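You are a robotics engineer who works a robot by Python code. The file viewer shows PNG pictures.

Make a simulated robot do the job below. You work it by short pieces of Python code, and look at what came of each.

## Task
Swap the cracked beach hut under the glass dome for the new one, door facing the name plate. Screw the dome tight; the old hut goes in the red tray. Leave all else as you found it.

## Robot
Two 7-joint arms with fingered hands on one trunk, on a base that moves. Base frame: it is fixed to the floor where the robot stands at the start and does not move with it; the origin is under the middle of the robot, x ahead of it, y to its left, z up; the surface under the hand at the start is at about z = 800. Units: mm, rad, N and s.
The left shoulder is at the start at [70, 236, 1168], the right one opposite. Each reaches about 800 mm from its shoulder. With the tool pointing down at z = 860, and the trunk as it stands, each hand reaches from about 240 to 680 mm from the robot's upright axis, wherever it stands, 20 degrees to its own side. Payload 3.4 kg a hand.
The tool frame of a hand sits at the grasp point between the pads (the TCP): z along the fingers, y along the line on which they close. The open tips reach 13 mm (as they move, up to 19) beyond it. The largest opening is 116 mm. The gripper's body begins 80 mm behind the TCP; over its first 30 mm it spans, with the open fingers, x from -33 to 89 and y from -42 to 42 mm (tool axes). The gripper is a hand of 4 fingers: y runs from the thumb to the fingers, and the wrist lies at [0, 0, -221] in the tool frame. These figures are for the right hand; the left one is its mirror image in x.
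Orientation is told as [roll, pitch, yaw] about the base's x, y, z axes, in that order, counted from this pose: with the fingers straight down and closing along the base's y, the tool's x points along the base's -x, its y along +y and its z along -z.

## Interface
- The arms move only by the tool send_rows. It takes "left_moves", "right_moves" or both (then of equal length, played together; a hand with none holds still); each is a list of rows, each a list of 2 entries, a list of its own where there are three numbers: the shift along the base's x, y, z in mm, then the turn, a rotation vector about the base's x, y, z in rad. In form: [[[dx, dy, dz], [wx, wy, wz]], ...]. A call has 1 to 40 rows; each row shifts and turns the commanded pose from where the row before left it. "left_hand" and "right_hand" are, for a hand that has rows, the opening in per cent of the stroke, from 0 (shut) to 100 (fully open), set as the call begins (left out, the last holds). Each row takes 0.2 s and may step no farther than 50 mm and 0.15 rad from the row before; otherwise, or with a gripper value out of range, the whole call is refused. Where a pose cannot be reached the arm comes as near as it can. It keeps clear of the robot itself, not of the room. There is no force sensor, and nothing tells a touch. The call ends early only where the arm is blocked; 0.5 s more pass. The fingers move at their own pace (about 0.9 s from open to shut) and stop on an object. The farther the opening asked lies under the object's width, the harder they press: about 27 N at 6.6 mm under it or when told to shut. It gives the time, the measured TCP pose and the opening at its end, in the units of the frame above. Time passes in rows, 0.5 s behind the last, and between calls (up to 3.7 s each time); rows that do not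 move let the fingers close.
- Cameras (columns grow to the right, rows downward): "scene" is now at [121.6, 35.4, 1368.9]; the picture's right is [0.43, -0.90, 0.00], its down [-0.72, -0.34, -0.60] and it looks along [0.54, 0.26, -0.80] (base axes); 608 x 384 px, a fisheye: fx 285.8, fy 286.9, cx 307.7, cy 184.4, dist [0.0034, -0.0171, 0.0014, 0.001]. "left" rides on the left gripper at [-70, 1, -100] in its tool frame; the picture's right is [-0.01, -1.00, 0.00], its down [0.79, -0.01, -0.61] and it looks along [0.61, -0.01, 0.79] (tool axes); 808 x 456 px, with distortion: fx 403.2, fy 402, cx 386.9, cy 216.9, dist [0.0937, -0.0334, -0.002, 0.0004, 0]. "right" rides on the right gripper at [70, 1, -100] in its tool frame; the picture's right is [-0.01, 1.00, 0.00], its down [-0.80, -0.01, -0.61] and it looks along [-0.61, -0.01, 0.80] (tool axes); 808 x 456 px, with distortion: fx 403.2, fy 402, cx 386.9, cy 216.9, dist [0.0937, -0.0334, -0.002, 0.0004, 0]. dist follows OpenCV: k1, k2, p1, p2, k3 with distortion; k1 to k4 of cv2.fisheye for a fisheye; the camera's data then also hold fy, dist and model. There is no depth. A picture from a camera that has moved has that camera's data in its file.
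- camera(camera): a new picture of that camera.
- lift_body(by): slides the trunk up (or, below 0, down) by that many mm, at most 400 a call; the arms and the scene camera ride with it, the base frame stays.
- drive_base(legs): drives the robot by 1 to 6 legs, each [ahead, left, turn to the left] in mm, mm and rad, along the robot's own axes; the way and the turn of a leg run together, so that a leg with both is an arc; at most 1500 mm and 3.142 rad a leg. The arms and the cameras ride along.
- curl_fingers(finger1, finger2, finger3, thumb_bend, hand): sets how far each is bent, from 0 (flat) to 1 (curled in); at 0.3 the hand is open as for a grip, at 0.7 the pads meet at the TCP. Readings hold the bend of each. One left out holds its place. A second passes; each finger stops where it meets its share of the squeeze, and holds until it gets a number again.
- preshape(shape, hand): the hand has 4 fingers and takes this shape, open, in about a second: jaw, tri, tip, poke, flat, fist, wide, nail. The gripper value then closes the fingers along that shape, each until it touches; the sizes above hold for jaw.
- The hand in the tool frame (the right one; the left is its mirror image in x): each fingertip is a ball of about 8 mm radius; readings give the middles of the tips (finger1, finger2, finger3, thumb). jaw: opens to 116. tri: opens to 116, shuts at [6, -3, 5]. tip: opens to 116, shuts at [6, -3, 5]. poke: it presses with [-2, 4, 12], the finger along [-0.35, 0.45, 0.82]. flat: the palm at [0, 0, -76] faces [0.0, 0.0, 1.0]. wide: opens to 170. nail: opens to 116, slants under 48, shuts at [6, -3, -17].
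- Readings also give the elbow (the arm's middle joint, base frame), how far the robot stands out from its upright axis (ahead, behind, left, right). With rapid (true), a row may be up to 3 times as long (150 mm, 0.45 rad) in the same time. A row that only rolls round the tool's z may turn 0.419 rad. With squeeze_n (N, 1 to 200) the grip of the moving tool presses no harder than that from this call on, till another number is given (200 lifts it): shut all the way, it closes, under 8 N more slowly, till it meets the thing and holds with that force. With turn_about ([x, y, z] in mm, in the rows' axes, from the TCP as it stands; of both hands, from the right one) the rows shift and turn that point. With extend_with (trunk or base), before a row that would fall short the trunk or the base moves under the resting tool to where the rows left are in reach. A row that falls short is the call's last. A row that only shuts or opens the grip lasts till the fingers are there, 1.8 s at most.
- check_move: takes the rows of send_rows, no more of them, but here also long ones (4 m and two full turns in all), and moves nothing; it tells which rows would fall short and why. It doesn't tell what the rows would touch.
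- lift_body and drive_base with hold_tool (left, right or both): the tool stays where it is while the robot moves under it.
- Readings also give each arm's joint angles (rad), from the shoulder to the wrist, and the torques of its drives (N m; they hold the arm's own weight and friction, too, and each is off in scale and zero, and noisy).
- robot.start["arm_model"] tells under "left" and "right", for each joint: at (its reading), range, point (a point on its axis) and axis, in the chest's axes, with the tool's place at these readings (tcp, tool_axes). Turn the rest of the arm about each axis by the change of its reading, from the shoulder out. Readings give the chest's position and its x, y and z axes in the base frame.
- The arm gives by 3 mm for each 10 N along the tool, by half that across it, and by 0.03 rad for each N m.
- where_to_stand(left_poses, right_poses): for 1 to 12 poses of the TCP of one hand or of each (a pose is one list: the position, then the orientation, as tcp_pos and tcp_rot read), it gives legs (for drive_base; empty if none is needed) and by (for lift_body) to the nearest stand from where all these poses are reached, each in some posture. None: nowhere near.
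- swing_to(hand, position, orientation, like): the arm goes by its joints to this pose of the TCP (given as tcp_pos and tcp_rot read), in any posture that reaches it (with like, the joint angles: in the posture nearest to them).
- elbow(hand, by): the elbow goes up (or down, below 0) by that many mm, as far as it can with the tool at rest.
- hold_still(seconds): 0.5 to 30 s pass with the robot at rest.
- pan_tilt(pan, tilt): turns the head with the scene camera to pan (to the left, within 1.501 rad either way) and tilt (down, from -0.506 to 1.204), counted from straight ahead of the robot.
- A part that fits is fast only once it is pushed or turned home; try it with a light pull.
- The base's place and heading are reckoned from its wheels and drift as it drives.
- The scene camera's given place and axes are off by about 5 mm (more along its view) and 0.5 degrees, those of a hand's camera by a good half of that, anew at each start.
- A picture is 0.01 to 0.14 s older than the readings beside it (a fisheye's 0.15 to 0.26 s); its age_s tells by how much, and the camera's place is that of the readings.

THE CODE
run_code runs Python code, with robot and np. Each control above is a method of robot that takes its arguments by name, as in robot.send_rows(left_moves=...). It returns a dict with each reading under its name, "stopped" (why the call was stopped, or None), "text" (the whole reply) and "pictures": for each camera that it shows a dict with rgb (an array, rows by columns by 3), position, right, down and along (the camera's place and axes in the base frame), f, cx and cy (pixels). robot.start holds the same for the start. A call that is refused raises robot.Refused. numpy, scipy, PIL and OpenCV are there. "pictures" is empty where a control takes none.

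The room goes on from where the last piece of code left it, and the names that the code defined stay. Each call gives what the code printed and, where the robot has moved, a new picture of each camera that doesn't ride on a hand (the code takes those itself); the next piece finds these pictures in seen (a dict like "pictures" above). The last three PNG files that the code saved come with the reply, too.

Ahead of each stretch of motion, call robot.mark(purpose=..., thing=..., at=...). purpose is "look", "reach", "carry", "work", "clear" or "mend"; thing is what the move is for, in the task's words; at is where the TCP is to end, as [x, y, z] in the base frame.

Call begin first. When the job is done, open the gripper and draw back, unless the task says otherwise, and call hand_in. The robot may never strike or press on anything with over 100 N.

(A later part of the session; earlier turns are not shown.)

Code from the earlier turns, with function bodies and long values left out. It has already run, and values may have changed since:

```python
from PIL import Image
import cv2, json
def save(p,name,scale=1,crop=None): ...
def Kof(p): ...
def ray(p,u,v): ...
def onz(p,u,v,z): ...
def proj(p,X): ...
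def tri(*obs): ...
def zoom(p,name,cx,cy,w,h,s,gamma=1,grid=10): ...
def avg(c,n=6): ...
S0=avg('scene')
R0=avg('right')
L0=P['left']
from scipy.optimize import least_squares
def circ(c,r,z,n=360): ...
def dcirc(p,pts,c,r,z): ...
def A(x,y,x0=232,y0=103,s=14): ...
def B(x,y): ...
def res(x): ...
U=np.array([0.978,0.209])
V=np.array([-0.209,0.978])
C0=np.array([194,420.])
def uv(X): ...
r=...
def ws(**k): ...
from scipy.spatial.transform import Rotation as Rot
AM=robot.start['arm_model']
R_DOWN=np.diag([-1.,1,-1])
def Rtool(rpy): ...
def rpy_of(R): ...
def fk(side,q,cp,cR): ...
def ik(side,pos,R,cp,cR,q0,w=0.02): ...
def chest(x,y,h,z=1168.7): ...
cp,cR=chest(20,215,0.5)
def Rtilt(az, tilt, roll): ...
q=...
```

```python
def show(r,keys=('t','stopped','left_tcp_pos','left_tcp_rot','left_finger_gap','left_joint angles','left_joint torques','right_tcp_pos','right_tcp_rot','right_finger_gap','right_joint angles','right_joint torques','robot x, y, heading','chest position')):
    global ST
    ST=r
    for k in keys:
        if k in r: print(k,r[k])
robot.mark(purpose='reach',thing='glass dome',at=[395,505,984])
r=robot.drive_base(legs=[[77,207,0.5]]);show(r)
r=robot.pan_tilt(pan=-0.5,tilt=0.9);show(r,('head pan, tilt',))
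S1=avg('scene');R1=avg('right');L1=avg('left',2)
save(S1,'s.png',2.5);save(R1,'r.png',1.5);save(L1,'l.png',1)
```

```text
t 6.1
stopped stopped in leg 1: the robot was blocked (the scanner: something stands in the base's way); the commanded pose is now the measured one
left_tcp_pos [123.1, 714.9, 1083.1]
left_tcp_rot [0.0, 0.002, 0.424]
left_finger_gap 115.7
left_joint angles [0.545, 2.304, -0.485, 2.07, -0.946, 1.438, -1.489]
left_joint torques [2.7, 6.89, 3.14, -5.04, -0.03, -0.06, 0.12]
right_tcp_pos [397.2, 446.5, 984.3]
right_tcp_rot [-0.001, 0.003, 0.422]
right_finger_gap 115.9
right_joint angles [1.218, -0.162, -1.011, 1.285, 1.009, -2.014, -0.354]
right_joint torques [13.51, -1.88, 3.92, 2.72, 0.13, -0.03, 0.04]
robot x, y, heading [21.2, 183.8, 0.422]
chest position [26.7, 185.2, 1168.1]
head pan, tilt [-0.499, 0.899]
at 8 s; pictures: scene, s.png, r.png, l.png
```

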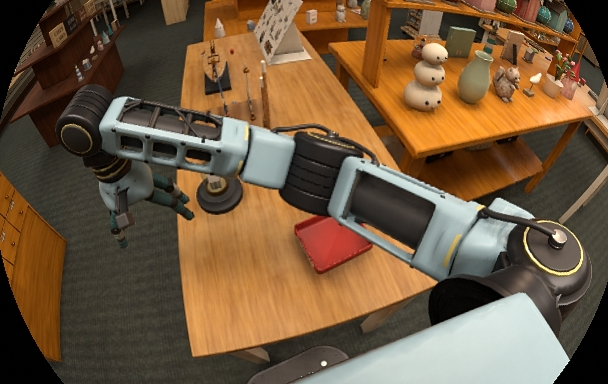

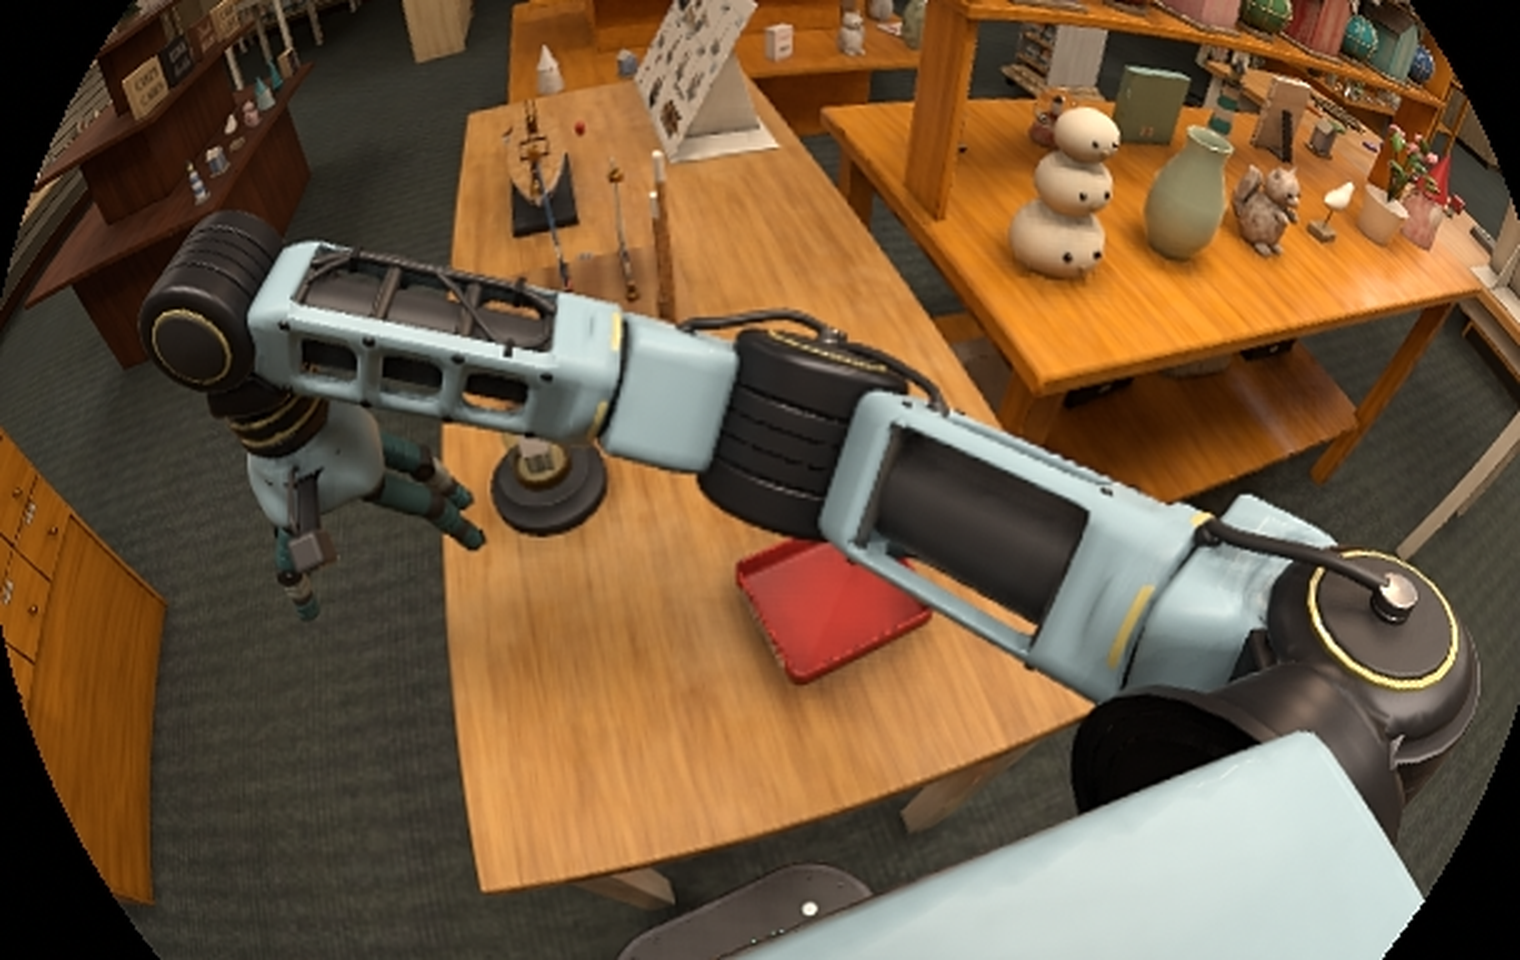

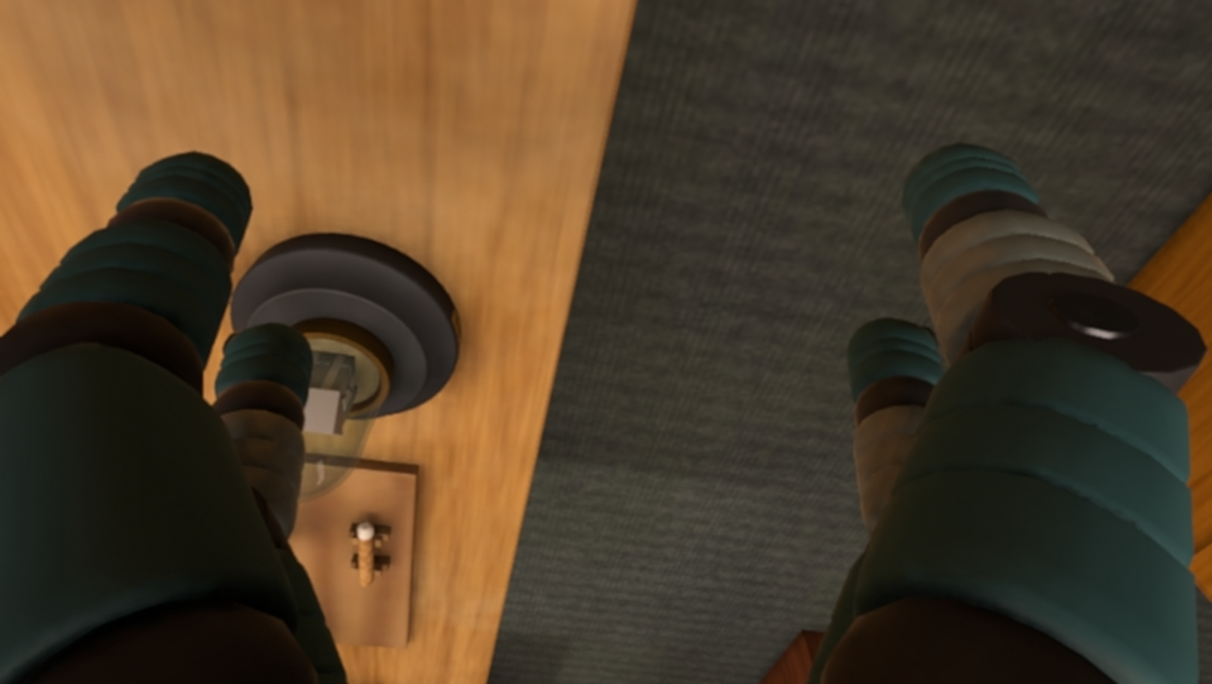

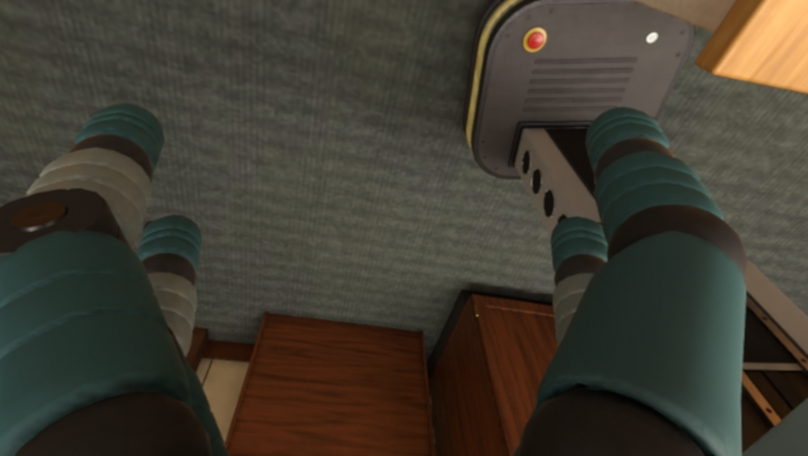

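```python
print(zoom(R1,'a.png',235,245,180,200,6,0.55,20))
print(zoom(S1,'b.png',219,192,60,52,16,0.7))
```

```text
(145, 145)
(189, 166)
at 8 s; pictures: a.png, b.png
```

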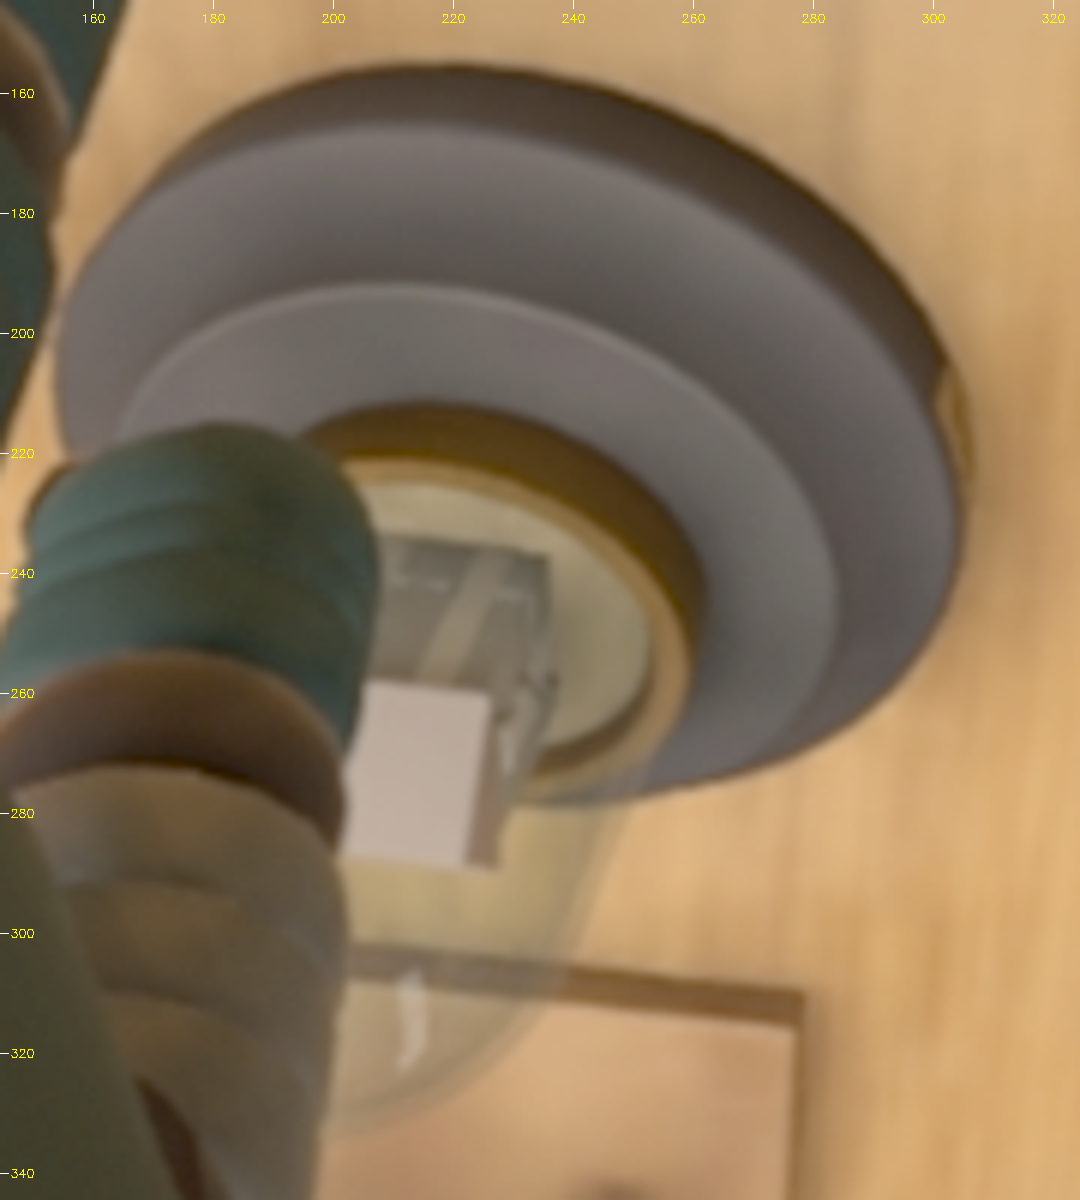

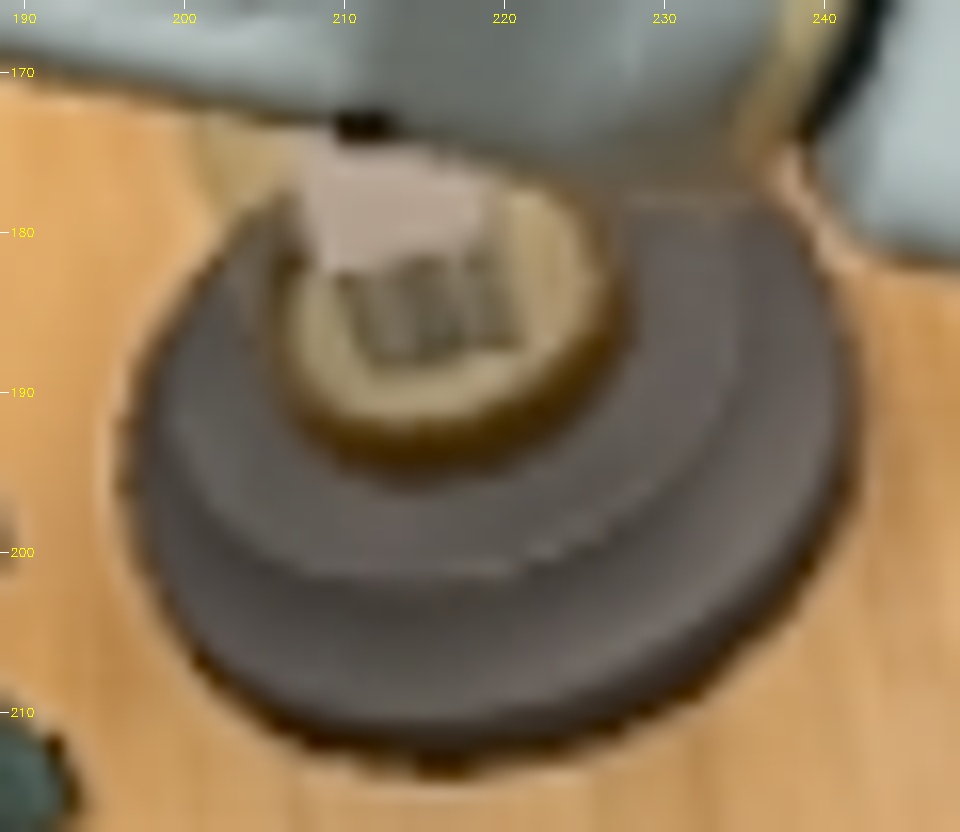

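```python
def Z(x0,y0,s): return lambda pts:[(x0+x/s-.5,y0+y/s-.5) for x,y in pts]
zr=Z(145,145,6);zs=Z(189,166,16)
r_bot=zr([(180,157),(260,100),(350,71),(440,63),(540,73),(640,102),(740,152),(830,220),(900,295)])
r_top=zr([(55,350),(72,280),(130,212),(220,158),(320,129),(410,123),(520,135),(640,172),(750,232),(850,315),(920,410),(955,510),(950,600),(900,690),(800,757),(650,797)])
r_step=zr([(122,425),(160,365),(240,313),(330,287),(410,283),(520,298),(620,337),(720,405),(800,495),(836,590),(822,680),(770,740)])
r_rb=zr([(305,432),(360,408),(430,400),(510,412),(590,447),(660,505),(700,570)])
r_rt=zr([(345,462),(420,458),(500,472),(580,512),(650,575),(690,650),(675,720),(630,765)])
s_bot=zs([(185,650),(260,725),(350,765),(450,778),(560,758),(680,705),(770,630),(830,545)])
s_top=zs([(118,450),(140,365),(200,270),(250,215),(780,205),(830,290),(848,400),(790,555),(700,640),(560,705),(430,722),(300,695),(200,620)])
s_step=zs([(162,410),(200,495),(290,555),(400,577),(530,560),(640,500),(720,410),(740,300)])
s_rb=zs([(285,420),(340,468),(420,485),(520,460),(590,405),(630,330)])
def res(x):
    c=x[:2];c2=c+x[9:11]
    return np.array(dcirc(R1,r_bot,c,x[3],x[2])+dcirc(R1,r_top,c,x[3],x[4])+dcirc(R1,r_step,c,x[5],x[6])+dcirc(R1,r_rb,c,x[7],x[6])+dcirc(R1,r_rt,c,x[7],x[8])
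      +[.4*v for v in dcirc(S1,s_bot,c2,x[3],x[2])+dcirc(S1,s_top,c2,x[3],x[4])+dcirc(S1,s_step,c2,x[5],x[6])+dcirc(S1,s_rb,c2,x[7],x[6])]+[(x[2]-800)*.3,x[9]*.2,x[10]*.2])
o=least_squares(res,[585,385,800,58,812,42,828,27,836,0,0]);print(o.x.round(1),o.fun.round(1))
c=o.x[:2]
for q in zr([(945,360),(935,405),(975,470),(962,510)]):
    for z in (802,812): X=onz(R1,*q,z);print(q,z,np.hypot(*(X[:2]-c)).round(1),np.degrees(np.arctan2(*(X[:2]-c)[::-1])).round(1))
# dome outline: distance of rays to the axis
for q in zr([(640,790),(600,880),(560,980),(500,1060),(420,1115),(340,1135)]):
    oo,d=ray(R1,*q);t=((c-oo[:2])@d[:2])/(d[:2]@d[:2]);X=oo+t*d;print('R',np.hypot(*(X[:2]-c)).round(1),X[2].round(1))
for zc in (875,880,885,890):
  print(zc,[round(float(np.linalg.norm(np.cross(np.r_[c,zc]-ray(R1,*q)[0],ray(R1,*q)[1]))),1) for q in zr([(560,980),(500,1060),(420,1115),(340,1135)])],
   [round(float(np.linalg.norm(np.cross(np.r_[584,384.6,zc]-ray(S0,*q)[0],ray(S0,*q)[1]))),1) for q in [A(300,230),A(330,140),A(440,85),A(550,130),A(595,230)]])
# old hut
for z in (865,870,875):
    a,b=[onz(R1,*q,z) for q in zr([(345,857),(467,867)])];print(z,a.round(1),b.round(1),np.degrees(np.arctan2(*(b-a)[1::-1])))
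a,b=[onz(R1,*q,838) for q in zr([(385,533),(548,552)])];print(a.round(1),b.round(1),np.degrees(np.arctan2(*(b-a)[1::-1])))
```

```text
[583.9 384.6 801.   60.1 815.6  46.7 832.1  29.3 844.2   3.1   4.9] [-0.5  0.2  0.6  0.7  0.6  0.3 -0.4 -1.  -1.  -0.2  0.4 -0.1 -0.1  0.1
  0.2  0.2  0.  -0.4 -0.5 -0.3  0.2  0.5  0.4 -0.4  0.1 -0.6 -0.3 -0.2
  0.3  0.6  0.9  0.6 -0.1 -0.1  0.1 -0.1 -1.1 -0.2 -0.2 -0.1 -0.2 -0.5
 -0.7 -0.3 -0.2  0.1  0.4 -0.  -0.1  0.9  0.8  0.9 -0.   0.1  0.2  0.3
  0.1  0.  -0.1 -0.2  0.2  0.2  0.1  0.4 -0.5 -0.6  0.1  1.   1.   0.6
  0.1 -0.5 -1.2  0.6  0.1 -0.5 -0.5 -0.   0.2  0.3 -0.4  0.1 -0.2 -0.3
 -0.4 -0.5 -0.3  0.3  0.6  1. ]
(302.0, 204.5) 802 60.4 127.5
(302.0, 204.5) 812 64.9 133.1
(300.33333333333337, 212.0) 802 56.5 120.2
(300.33333333333337, 212.0) 812 60.5 126.9
(307.0, 222.83333333333331) 802 60.7 108.5
(307.0, 222.83333333333331) 812 63.1 115.8
(304.83333333333337, 229.5) 802 59.1 100.8
(304.83333333333337, 229.5) 812 60.5 108.9
R 29.0 860.8
R 28.4 876.4
R 28.3 892.1
R 25.3 904.4
R 19.7 913.4
R 13.0 917.9
875 [31.4, 34.9, 37.4, 38.1] [31.4, 38.6, 41.9, 38.5, 31.4]
880 [29.9, 32.2, 33.9, 34.2] [29.2, 35.1, 38.0, 35.4, 30.3]
885 [28.8, 29.9, 30.7, 30.4] [27.3, 31.7, 34.0, 32.6, 29.6]
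890 [28.3, 27.9, 27.6, 26.7] [25.9, 28.4, 30.1, 29.9, 29.4]
865 [606.6 382.3 865. ] [602.5 396.7 865. ] 105.83494962986023
870 [600.3 383.1 870. ] [596.4 397.2 870. ] 105.83494962986099
875 [594.1 383.9 875. ] [590.2 397.7 875. ] 105.83494962986083
[575.9 372.9 838. ] [570.8 392.5 838. ] 104.51852371521628
at 8 s; pictures: none, as the robot has not moved
```

```python
def cur(side):
    return np.array(ST[side+'_tcp_pos'],float),Rtool(ST[side+'_tcp_rot'])
r=robot.camera(camera='scene');print(r.keys())
def chk(side,poses,start=None):
    p,R=start or cur(side);rows=[]
    for q,Rq in poses:
        rows.append([(np.array(q)-p).tolist(),Rot.from_matrix(Rq@R.T).as_rotvec().tolist()]);p,R=np.array(q,float),Rq
    r=robot.check_move(**{side+'_moves':rows});print(r['text']);return r
r=robot.start
ST=dict(left_tcp_pos=[123.1,714.9,1083.1],left_tcp_rot=[0,0.002,0.424],right_tcp_pos=[397.2,446.5,984.3],right_tcp_rot=[-0.001,0.003,0.422])
chk('right',[((584,385,950),Rtool([0,0,0.0])),((584,385,870),Rtool([0,0,0])),((584,385,850),Rtool([0,0,1.8])),((590,391,850),Rtool([0,0,1.8])),((596,397,850),Rtool([0,0,1.8]))])
az=2.4
chk('left',[((584+70*np.cos(az),385+70*np.sin(az),890),Rtilt(az,0.9,np.pi)),((584+48*np.cos(az),385+48*np.sin(az),850),Rtilt(az,0.9,np.pi))])
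```

```text
dict_keys(['stopped', 'text', 'taken', 'pictures'])
every row is in reach
right fingertips at the last pose, as now bent (base frame): [[536.0, 361.0, 846.0], [527.0, 398.0, 846.0], [656.0, 428.0, 846.0], [664.0, 391.0, 846.0]]
left hand would fall short: row 1, 2 (row 1: joint 1, 2 at its end (1 is at the shoulder); short by 48.0 mm and 0.087 rad; the last pose is in reach with the trunk moved by 50.0 mm; with extend_with the robot looks for a place from which the rows are in reach)
left fingertips at the last pose, as now bent (base frame): [[534.0, 457.0, 796.0], [508.0, 429.0, 796.0], [568.0, 373.0, 899.0], [594.0, 401.0, 899.0]]
at 8 s; pictures: scene
```

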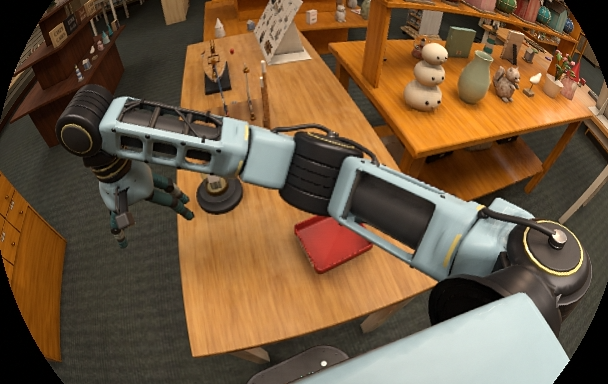

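```python
p0=np.array([445.9,88.5,984.1]);Rr=Rtool([-0.002,-0.001,0.001])
def in_tool(p,u,v,x,p0=p0,Rr=Rr):
    o,d=ray(p,u,v);o=Rr.T@(o-p0);d=Rr.T@d;return (o+d*(x-o[0])/d[0]).round(1)
print('cam in tool',(Rr.T@(R0['position']-p0)).round(1))
print('tips proj',(proj(R0,p0+np.array([[19.4,65.5,5],[-19.6,65.8,5],[-19.6,-65.5,5],[18.6,-66.4,5]])@Rr.T)*1.5).round())
for nm,q in [('inner edge near finger',[(903,195),(922,260),(940,350),(900,450),(860,560),(815,660)]),('outer',[(1035,195),(1110,275),(1190,420),(1195,560)])]:
    print(nm,[in_tool(R0,u/1.5,v/1.5,19) for u,v in q])
print('far finger inner',[in_tool(R0,u/1.5,v/1.5,-19) for u,v in [(848,355),(855,420),(862,500),(860,550)]])
print('knuckle',in_tool(R0,1095/1.5,315/1.5,30))
print(zoom(S1,'a.png',140,190,130,130,8,0.7))
print(zoom(S0,'b.png',130,90,120,130,8,0.7))
```

```text
cam in tool [ 67.3   3.2 -99.4]
tips proj [[931. 182.]
 [869. 349.]
 [272. 354.]
 [197. 192.]]
inner edge near finger [array([19. , 59.1,  0.7]), array([ 19.,  53., -21.]), array([ 19. ,  46.1, -41.7]), array([ 19. ,  35. , -57.4]), array([ 19. ,  26.5, -69.5]), array([ 19. ,  20.2, -77.6])]
outer [array([19. , 80.1, -0.7]), array([ 19. ,  75.6, -25.8]), array([ 19. ,  65.3, -53.2]), array([ 19. ,  53.6, -69.1])]
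far finger inner [array([-19. ,  60.2,   2.3]), array([-19. ,  54.8, -16.9]), array([-19. ,  49.3, -35.1]), array([-19. ,  45.5, -44.3])]
knuckle [ 30.   53.1 -49.6]
(75, 125)
(70, 25)
at 8 s; pictures: a.png, b.png
```

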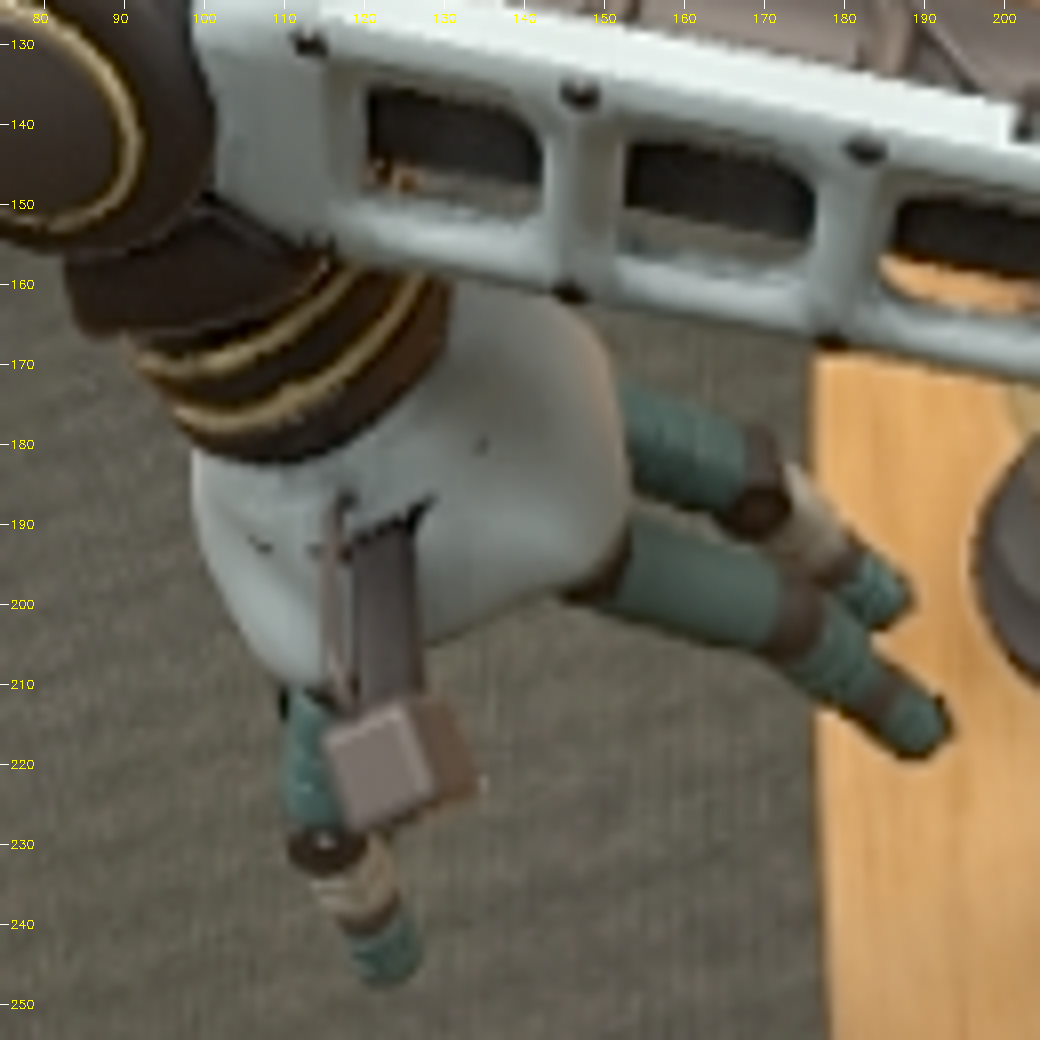

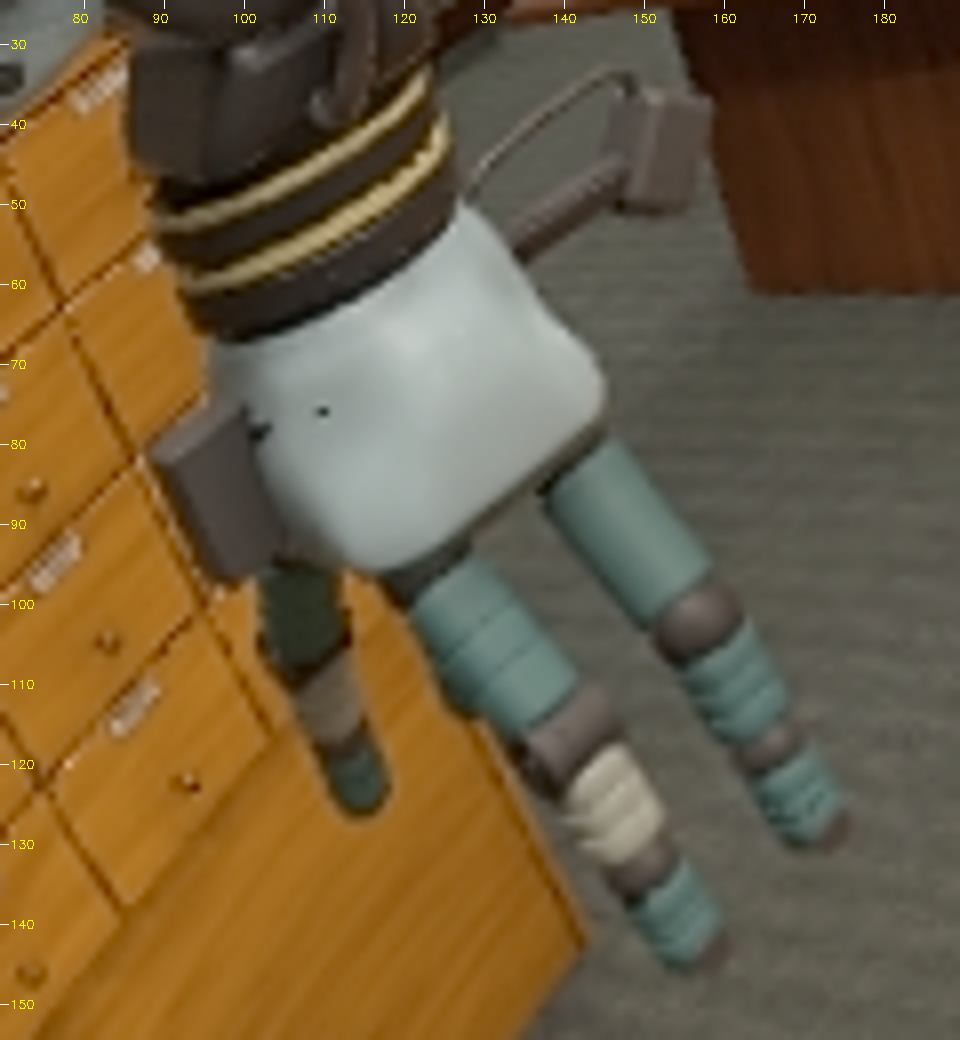

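```python
PC=np.array([584,384.6])
def Rleft(az,tilt): return Rot.from_euler('z',az-np.pi).as_matrix()@Rot.from_euler('y',-tilt).as_matrix()@R_DOWN
cp,cR=np.array([26.7,185.2,1168.1]),Rot.from_euler('z',0.422).as_matrix()
rng=np.random.default_rng(0)
for az in (2.5,2.75):
    R=Rleft(az,1.36);e=np.array([np.cos(az),np.sin(az)])
    print(az,R[:,2].round(2),(R@[-70,0,-100]).round())
    chk('left',[(np.r_[PC+e*130,880],R),(np.r_[PC+e*60,835],R),(np.r_[PC+e*13,831],R)])
    lo,hi=np.array(AM['left']['range']).T
    for i in range(6):
        q,ee,er=ik('left',np.r_[PC+e*13,831],R,cp,cR,rng.uniform(lo,hi)*.7)
        if ee<1: print('   ',q.round(2),fk('left',q,cp,cR)[2][3].round())
chk('right',[((584,385,965),Rtool([0,0,-1.4])),((584,385,965),Rtool([0,0,-3.1])),((584,385,880),Rtool([0,0,-3.1])),((584,385,880),Rtool([0,0,-1.0])),((584,385,880),Rtool([0,0,1.0])),((584,385,880),Rtool([0,0,2.5])),((584,385,880),Rtool([0,0,2.8]))])
```

```text
2.5 [ 0.78 -0.59 -0.21] [-67.  50.  89.]
every row is in reach
left fingertips at the last pose, as now bent (base frame): [[620.0, 440.0, 849.0], [613.0, 445.0, 812.0], [534.0, 339.0, 812.0], [541.0, 335.0, 849.0]]
    [ 1.31  0.36 -2.2   1.19  1.29  0.56  1.8 ] [ 190.  598. 1085.]
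    [ 0.35  0.04 -0.34  1.19 -1.66  0.78 -3.  ] [102. 479. 922.]
    [ 0.66  0.4  -1.07  1.19 -0.73  0.38  3.  ] [115. 574. 971.]
    [ 0.37  0.1  -0.41  1.19 -1.58  0.73 -3.  ] [100. 491. 924.]
    [ 0.37  0.08 -0.39  1.19 -1.6   0.74 -3.  ] [101. 488. 924.]
2.75 [ 0.9  -0.37 -0.21] [-77.  32.  89.]
every row is in reach
left fingertips at the last pose, as now bent (base frame): [[605.0, 448.0, 849.0], [597.0, 451.0, 812.0], [547.0, 329.0, 812.0], [554.0, 326.0, 849.0]]
    [ 0.46  0.36 -0.92  1.39 -1.82  0.11 -2.32] [ 84. 550. 941.]
    [ 0.54  0.41 -1.05  1.39 -2.23  0.03 -1.8 ] [ 92. 566. 954.]
    [ 0.88  0.49 -1.55  1.39 -1.33 -0.26 -2.33] [ 129.  603. 1008.]
    [ 0.14 -0.4   0.09  1.39  0.93 -0.83  0.11] [ 93. 357. 922.]
    [ 0.54  0.41 -1.05  1.39  0.91 -0.03  1.34] [ 92. 566. 953.]
    [ 0.56  0.42 -1.07  1.39  0.53 -0.02  1.74] [ 93. 568. 956.]
right hand would fall short: row 7 (row 7: joint 7 at its end (1 is at the shoulder); short by 1.0 mm and 0.244 rad; another posture of the arm reaches the last pose; with extend_with the robot looks for a place from which the rows are in reach)
right fingertips at the last pose, as now bent (base frame): [[579.0, 314.0, 876.0], [544.0, 327.0, 876.0], [588.0, 451.0, 876.0], [624.0, 439.0, 876.0]]
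at 8 s; pictures: scene
```

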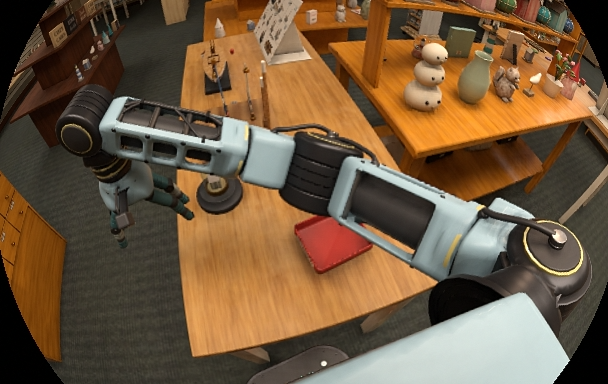

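```python
def nominal(side,p,pos,R):
    q=dict(p)
    if side=='right': o=[70,1,-100];al=[-0.61,-0.01,0.80];ri=[-0.01,1,0]
    else: o=[-70,1,-100];al=[0.61,-0.01,0.79];ri=[-0.01,-1,0]
    al=np.array(al)/np.linalg.norm(al);ri=np.array(ri)-al*(al@ri);ri/=np.linalg.norm(ri)
    q['position']=pos+R@o;q['along']=R@al;q['right']=R@ri;q['down']=R@np.cross(al,ri);return q
def sphere_outline(p,c,r,n=60):
    d=c-p['position'];D=np.linalg.norm(d);d/=D;a=np.cross(d,[0.3,0.5,0.8]);a/=np.linalg.norm(a);b=np.cross(d,a);t=np.linspace(0,2*np.pi,n)
    return proj(p,c-d*r*r/D+r*np.sqrt(1-(r/D)**2)*(np.outer(np.cos(t),a)+np.outer(np.sin(t),b)))
def draw(img,uv,s,col,off=(0,0),closed=True):
    cv2.polylines(img,[np.round(((np.array(uv)-off+.5)*s-.5)*16).astype(np.int32)],closed,col,1,cv2.LINE_AA,4)
tips=np.array([[19,66,5],[-19,66,5],[-19,-66,5],[19,-66,5.]])
for side,p,pos,R,nm in [('right',R0,np.array([445.9,88.5,984.1]),Rtool([-0.002,-0.001,0.001]),'a.png'),('left',L1,np.array([123.1,714.9,1083.1]),Rtool([0,0.002,0.424]),'b.png')]:
    print(side,(R.T@(p['position']-pos)).round(1),(R.T@p['along']).round(4),(R.T@p['right']).round(4))
    img=cv2.resize((255*(p['rgb'][60:300]/255.)**.6).astype(np.uint8),None,fx=2,fy=2,interpolation=cv2.INTER_CUBIC)
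    for t in tips:
        draw(img,sphere_outline(p,pos+R@t,8),2,(255,0,0),(0,60));draw(img,sphere_outline(nominal(side,p,pos,R),pos+R@t,8),2,(0,255,0),(0,60))
    Image.fromarray(img).save(nm)
```

```text
right [ 67.3   3.2 -99.4] [-0.6067 -0.0053  0.7949] [-9.7e-03  1.0e+00 -7.0e-04]
left [-70.9   2.5 -99.1] [ 0.6052 -0.006   0.796 ] [-0.0084 -0.9999 -0.0011]
at 8 s; pictures: a.png, b.png
```

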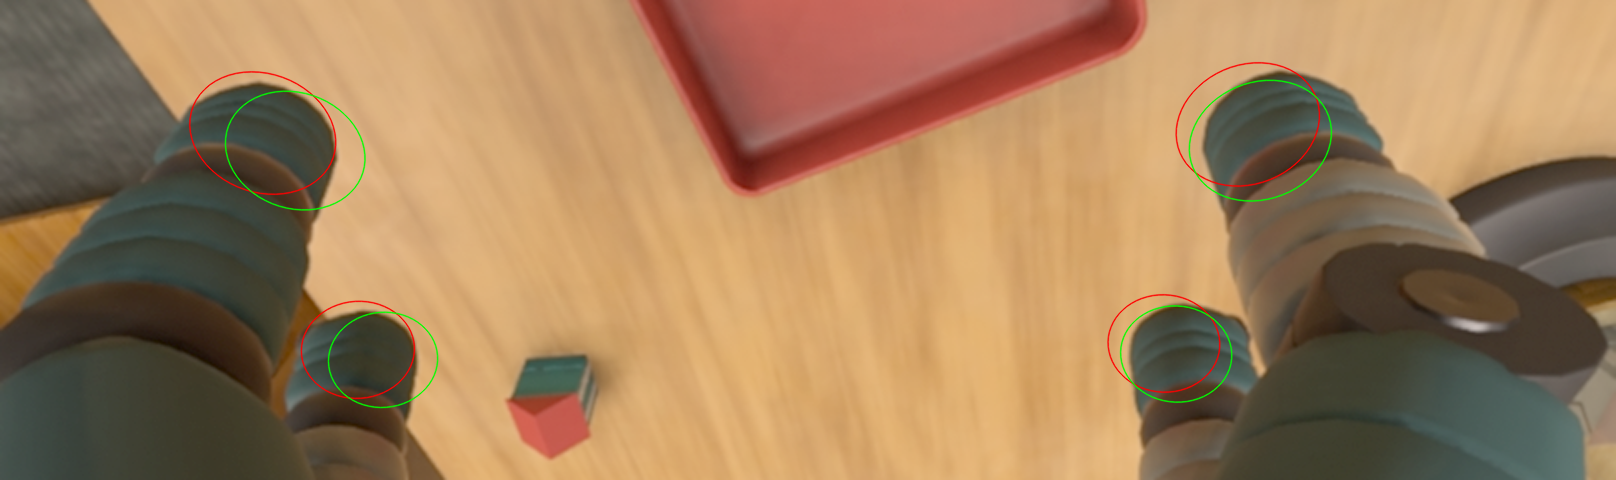

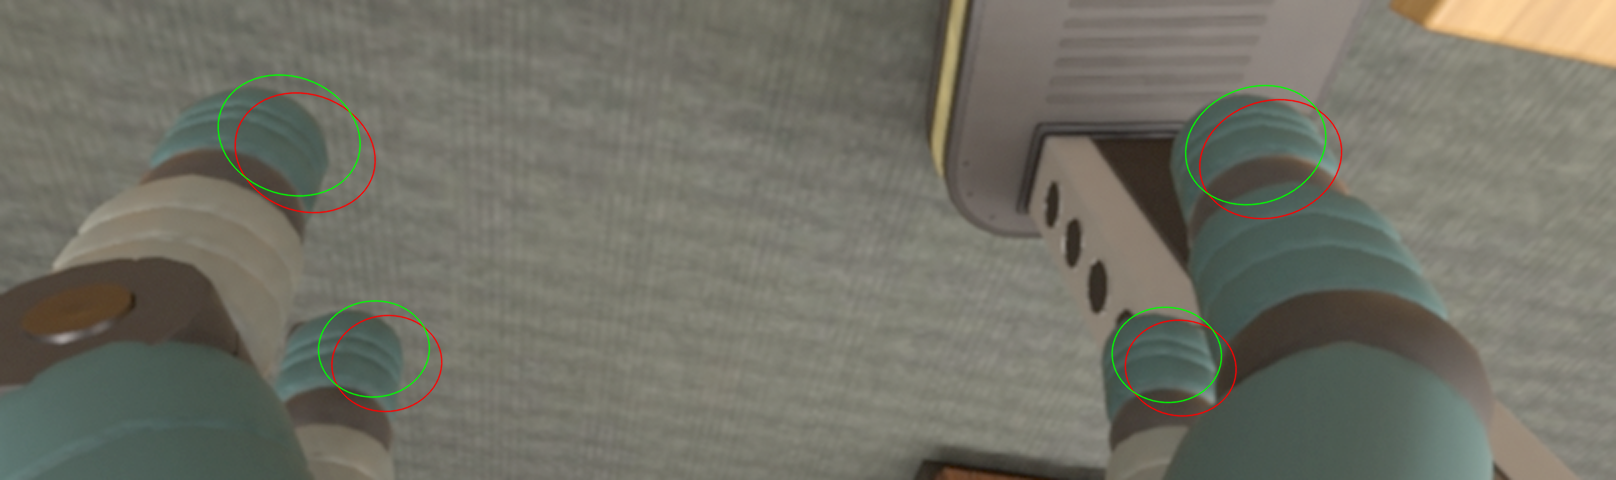

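```python
OFF={'right':np.array([-2.2,-1.5,0]),'left':np.array([5.2,0.6,0])}
def shot(c,n=4):
    p=avg(c,n)
    if c in OFF:
        p['pos_raw']=p['position'].copy()
        p['position']=p['position']+OFF[c][0]*p['right']+OFF[c][1]*p['down']+OFF[c][2]*p['along']
        p['tcp']=cur(c)
    return p
CMD={s:cur(s) for s in('left','right')}
def ease(n):
    t=np.linspace(0,1,n+1)
    if n<4: return t
    v=np.minimum(1,np.minimum(np.arange(1,n+1),np.arange(n,0,-1))/2.5);return np.r_[0,np.cumsum(v)/v.sum()]
def seg(p0,R0_,p1,rv,n,via=None):
    out=[]
    for s in ease(n)[1:]:
        p=p0+(np.array(p1)-p0)*s if via is None else (1-s)**2*p0+2*s*(1-s)*np.array(via)+s*s*np.array(p1)
        out.append((p,Rot.from_rotvec(np.array(rv)*s).as_matrix()@R0_))
    return out
def rv_to(R0_,R1_): return Rot.from_matrix(R1_@R0_.T).as_rotvec()
def rows_of(side,poses):
    p,R=CMD[side];rows=[]
    for q,Rq in poses:
        rows.append([(np.array(q)-p).tolist(),rv_to(R,Rq).tolist()]);p,R=np.array(q,float),Rq
    return rows
def run(left=None,right=None,check=False,quiet=False,**k):
    a={}
    n=max(len(x) for x in(left,right) if x)
    for s,ps in(('left',left),('right',right)):
        if ps: a[s+'_moves']=rows_of(s,ps+[ps[-1]]*(n-len(ps)))
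    if check:
        print({s:(len(v),max(np.linalg.norm(x[0]) for x in v).round(1),max(np.linalg.norm(x[1]) for x in v).round(3)) for s,v in a.items()});print(robot.check_move(**a)['text']);return
    r=robot.send_rows(**a,**k)
    if quiet: show(r,('t','stopped'))
    else: show(r,['t','stopped']+[s+x for s,ps in(('left',left),('right',right)) if ps for x in('_tcp_pos','_tcp_rot','_finger_gap','_fingertips','_joint angles','_joint torques')])
    for s,ps in(('left',left),('right',right)):
        if ps: CMD[s]=(np.array(ps[-1][0],float),ps[-1][1]) if not r['stopped'] else cur(s)
    return r
AZ=2.45;E=np.array([np.cos(AZ),np.sin(AZ)]);RL=Rleft(AZ,1.36)
n=28
pr=seg(*CMD['right'],np.r_[PC,968],rv_to(CMD['right'][1],Rtool([0,0,0.422]))+[0,0,-3.1-0.422],n)
pr[-1]=(pr[-1][0],Rtool([0,0,-3.1]))
pl=seg(*CMD['left'],np.r_[PC+E*140,865],rv_to(CMD['left'][1],RL),n,via=np.r_[PC+E*330,930])
run(left=pl,right=pr,check=True)
```

```text
{'left_moves': (28, np.float64(21.1), np.float64(0.064)), 'right_moves': (28, np.float64(7.5), np.float64(0.133))}
every row is in reach
left fingertips at the last pose, as now bent (base frame): [[525.0, 520.0, 883.0], [519.0, 525.0, 846.0], [434.0, 423.0, 846.0], [440.0, 418.0, 883.0]]
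right fingertips at the last pose, as now bent (base frame): [[606.0, 318.0, 964.0], [568.0, 317.0, 964.0], [562.0, 449.0, 964.0], [600.0, 450.0, 964.0]]
at 8 s; pictures: scene
```

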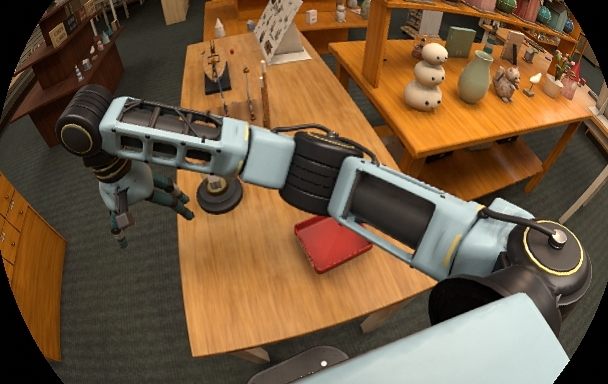

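```python
robot.mark(purpose='reach',thing='glass dome and its plinth',at=[584,385,968])
r=robot.preshape(shape='wide',hand='left');show(r,('left_finger_gap','left_fingertips','left_bend'))
r=run(left=pl,right=pr,right_hand=80)
L2=shot('left');R2=shot('right')
save(L2,'l.png',1.8);save(R2,'r.png',1.8)
```

```text
left_finger_gap 167.6
left_fingertips [[-19.9, 94.1, -13.6], [19.3, 93.8, -13.4], [18.7, -93.9, -13.3], [-18.5, -92.9, -12.0]]
left_bend [0.0, 0.0, 0.0, 0.09]
t 15.6
stopped None
left_tcp_pos [476.6, 474.3, 864.6]
left_tcp_rot [0.01, -1.363, -0.7]
left_finger_gap 168.6
left_fingertips [[-18.6, 94.1, -13.8], [18.8, 94.3, -14.0], [19.0, -93.7, -13.6], [-19.3, -92.8, -12.3]]
left_joint angles [0.265, 0.656, -0.56, 1.595, -1.119, 0.667, -2.998]
left_joint torques [6.6, 3.38, 2.84, 6.28, 0.5, -0.14, 0.12]
right_tcp_pos [584.8, 382.7, 968.4]
right_tcp_rot [0.0, -0.002, -3.097]
right_finger_gap 92.8
right_fingertips [[19.1, 53.9, 4.6], [-18.8, 53.9, 4.3], [-19.4, -53.1, 5.0], [18.6, -54.1, 5.6]]
right_joint angles [1.401, 0.014, -1.056, 0.805, 1.08, -1.803, 2.637]
right_joint torques [17.23, -0.57, 3.02, 2.49, 0.15, 0.07, 0.0]
at 16 s; pictures: scene, l.png, r.png
```

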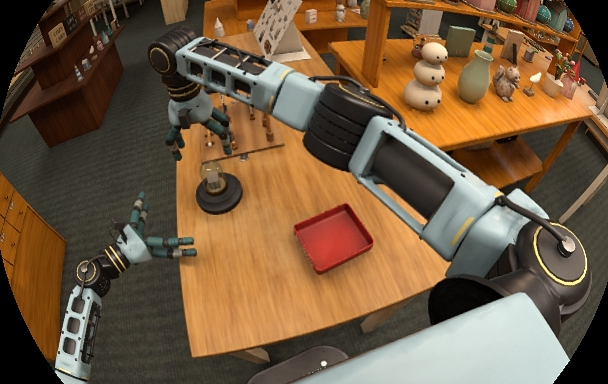

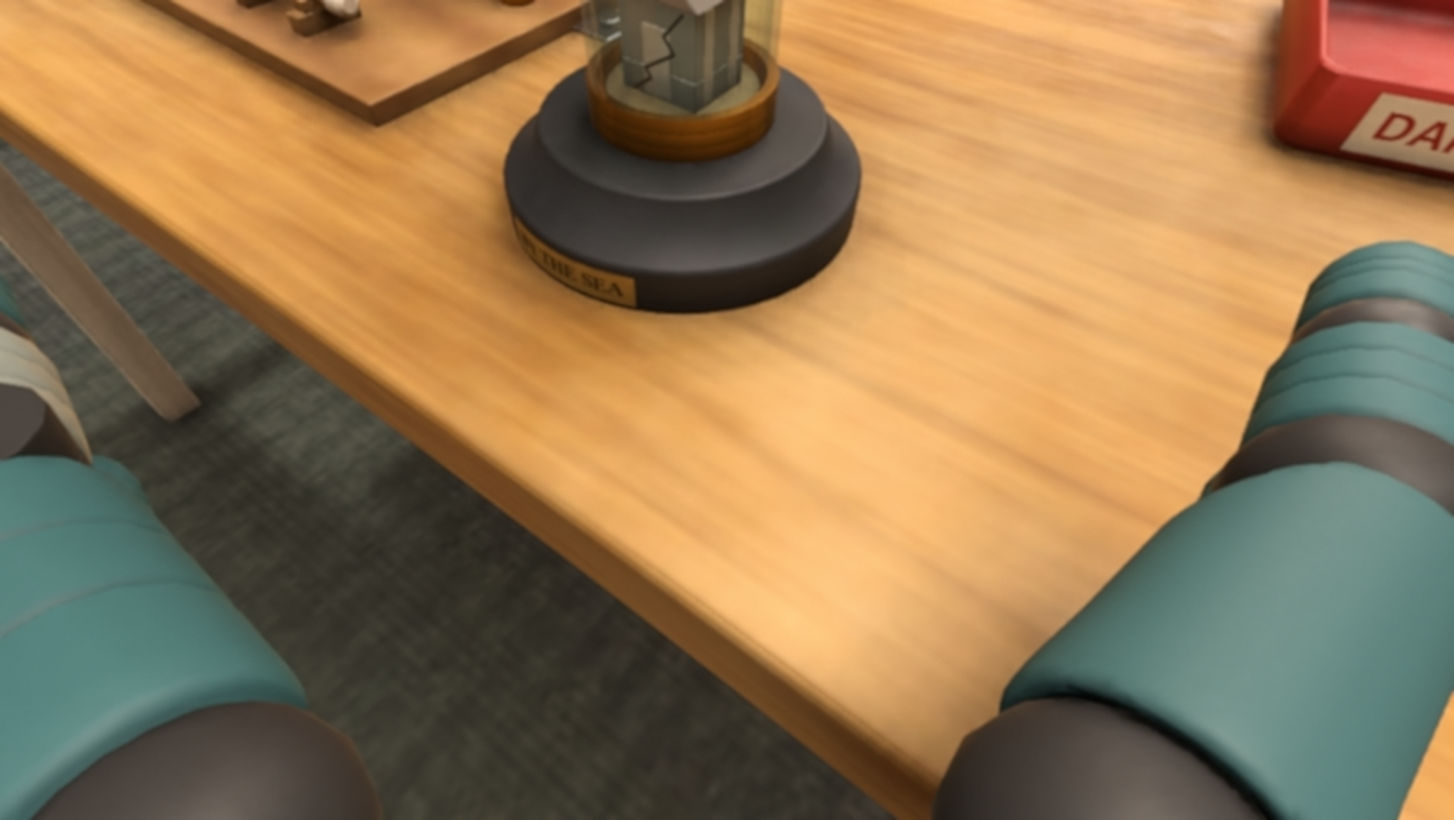

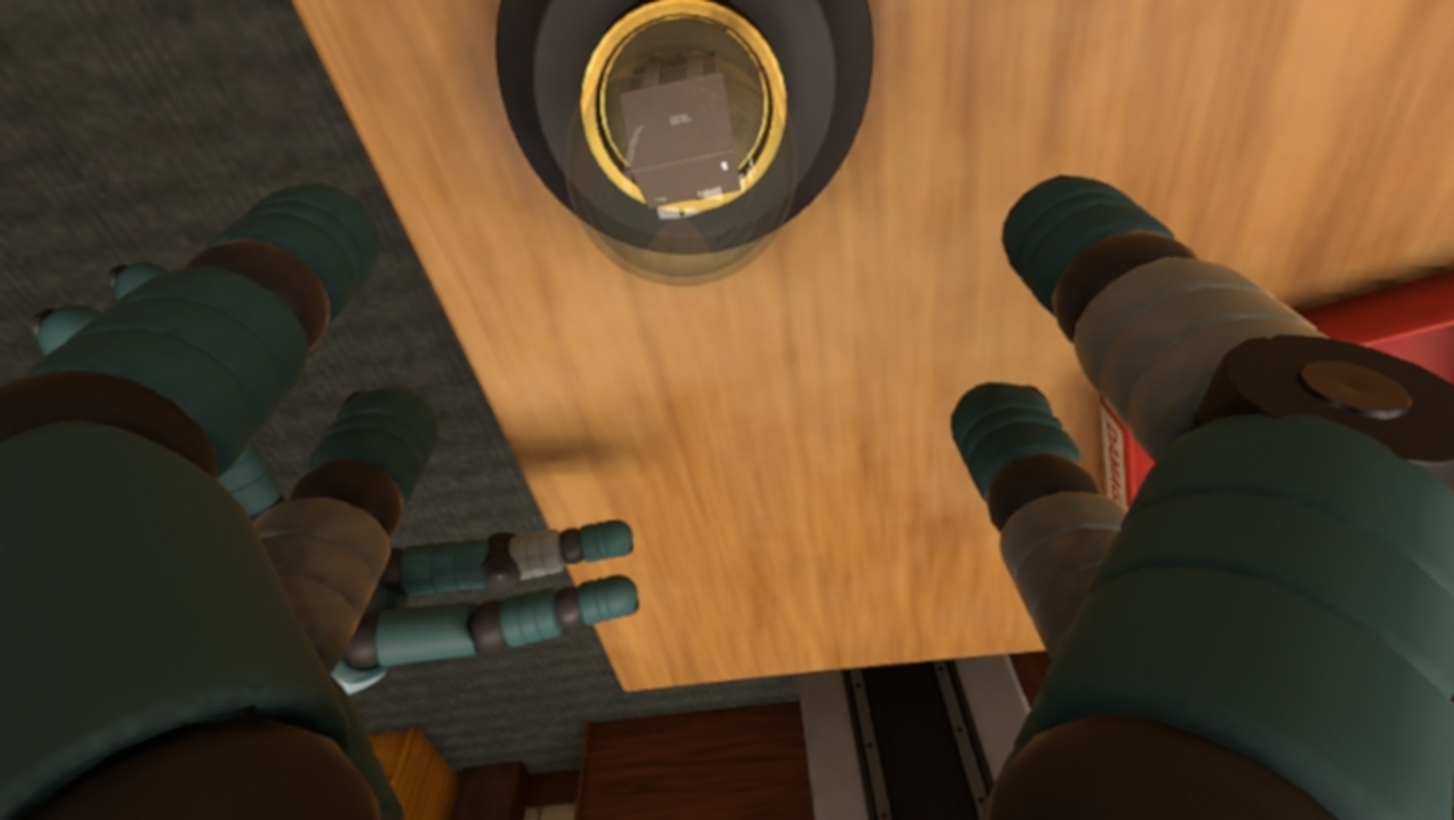

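```python
print(zoom(L2,'a.png',380,92,220,184,6,0.6,20))
print(zoom(R2,'b.png',380,84,230,168,6,0.6,20))
```

```text
(270, 0)
(265, 0)
at 16 s; pictures: a.png, b.png
```

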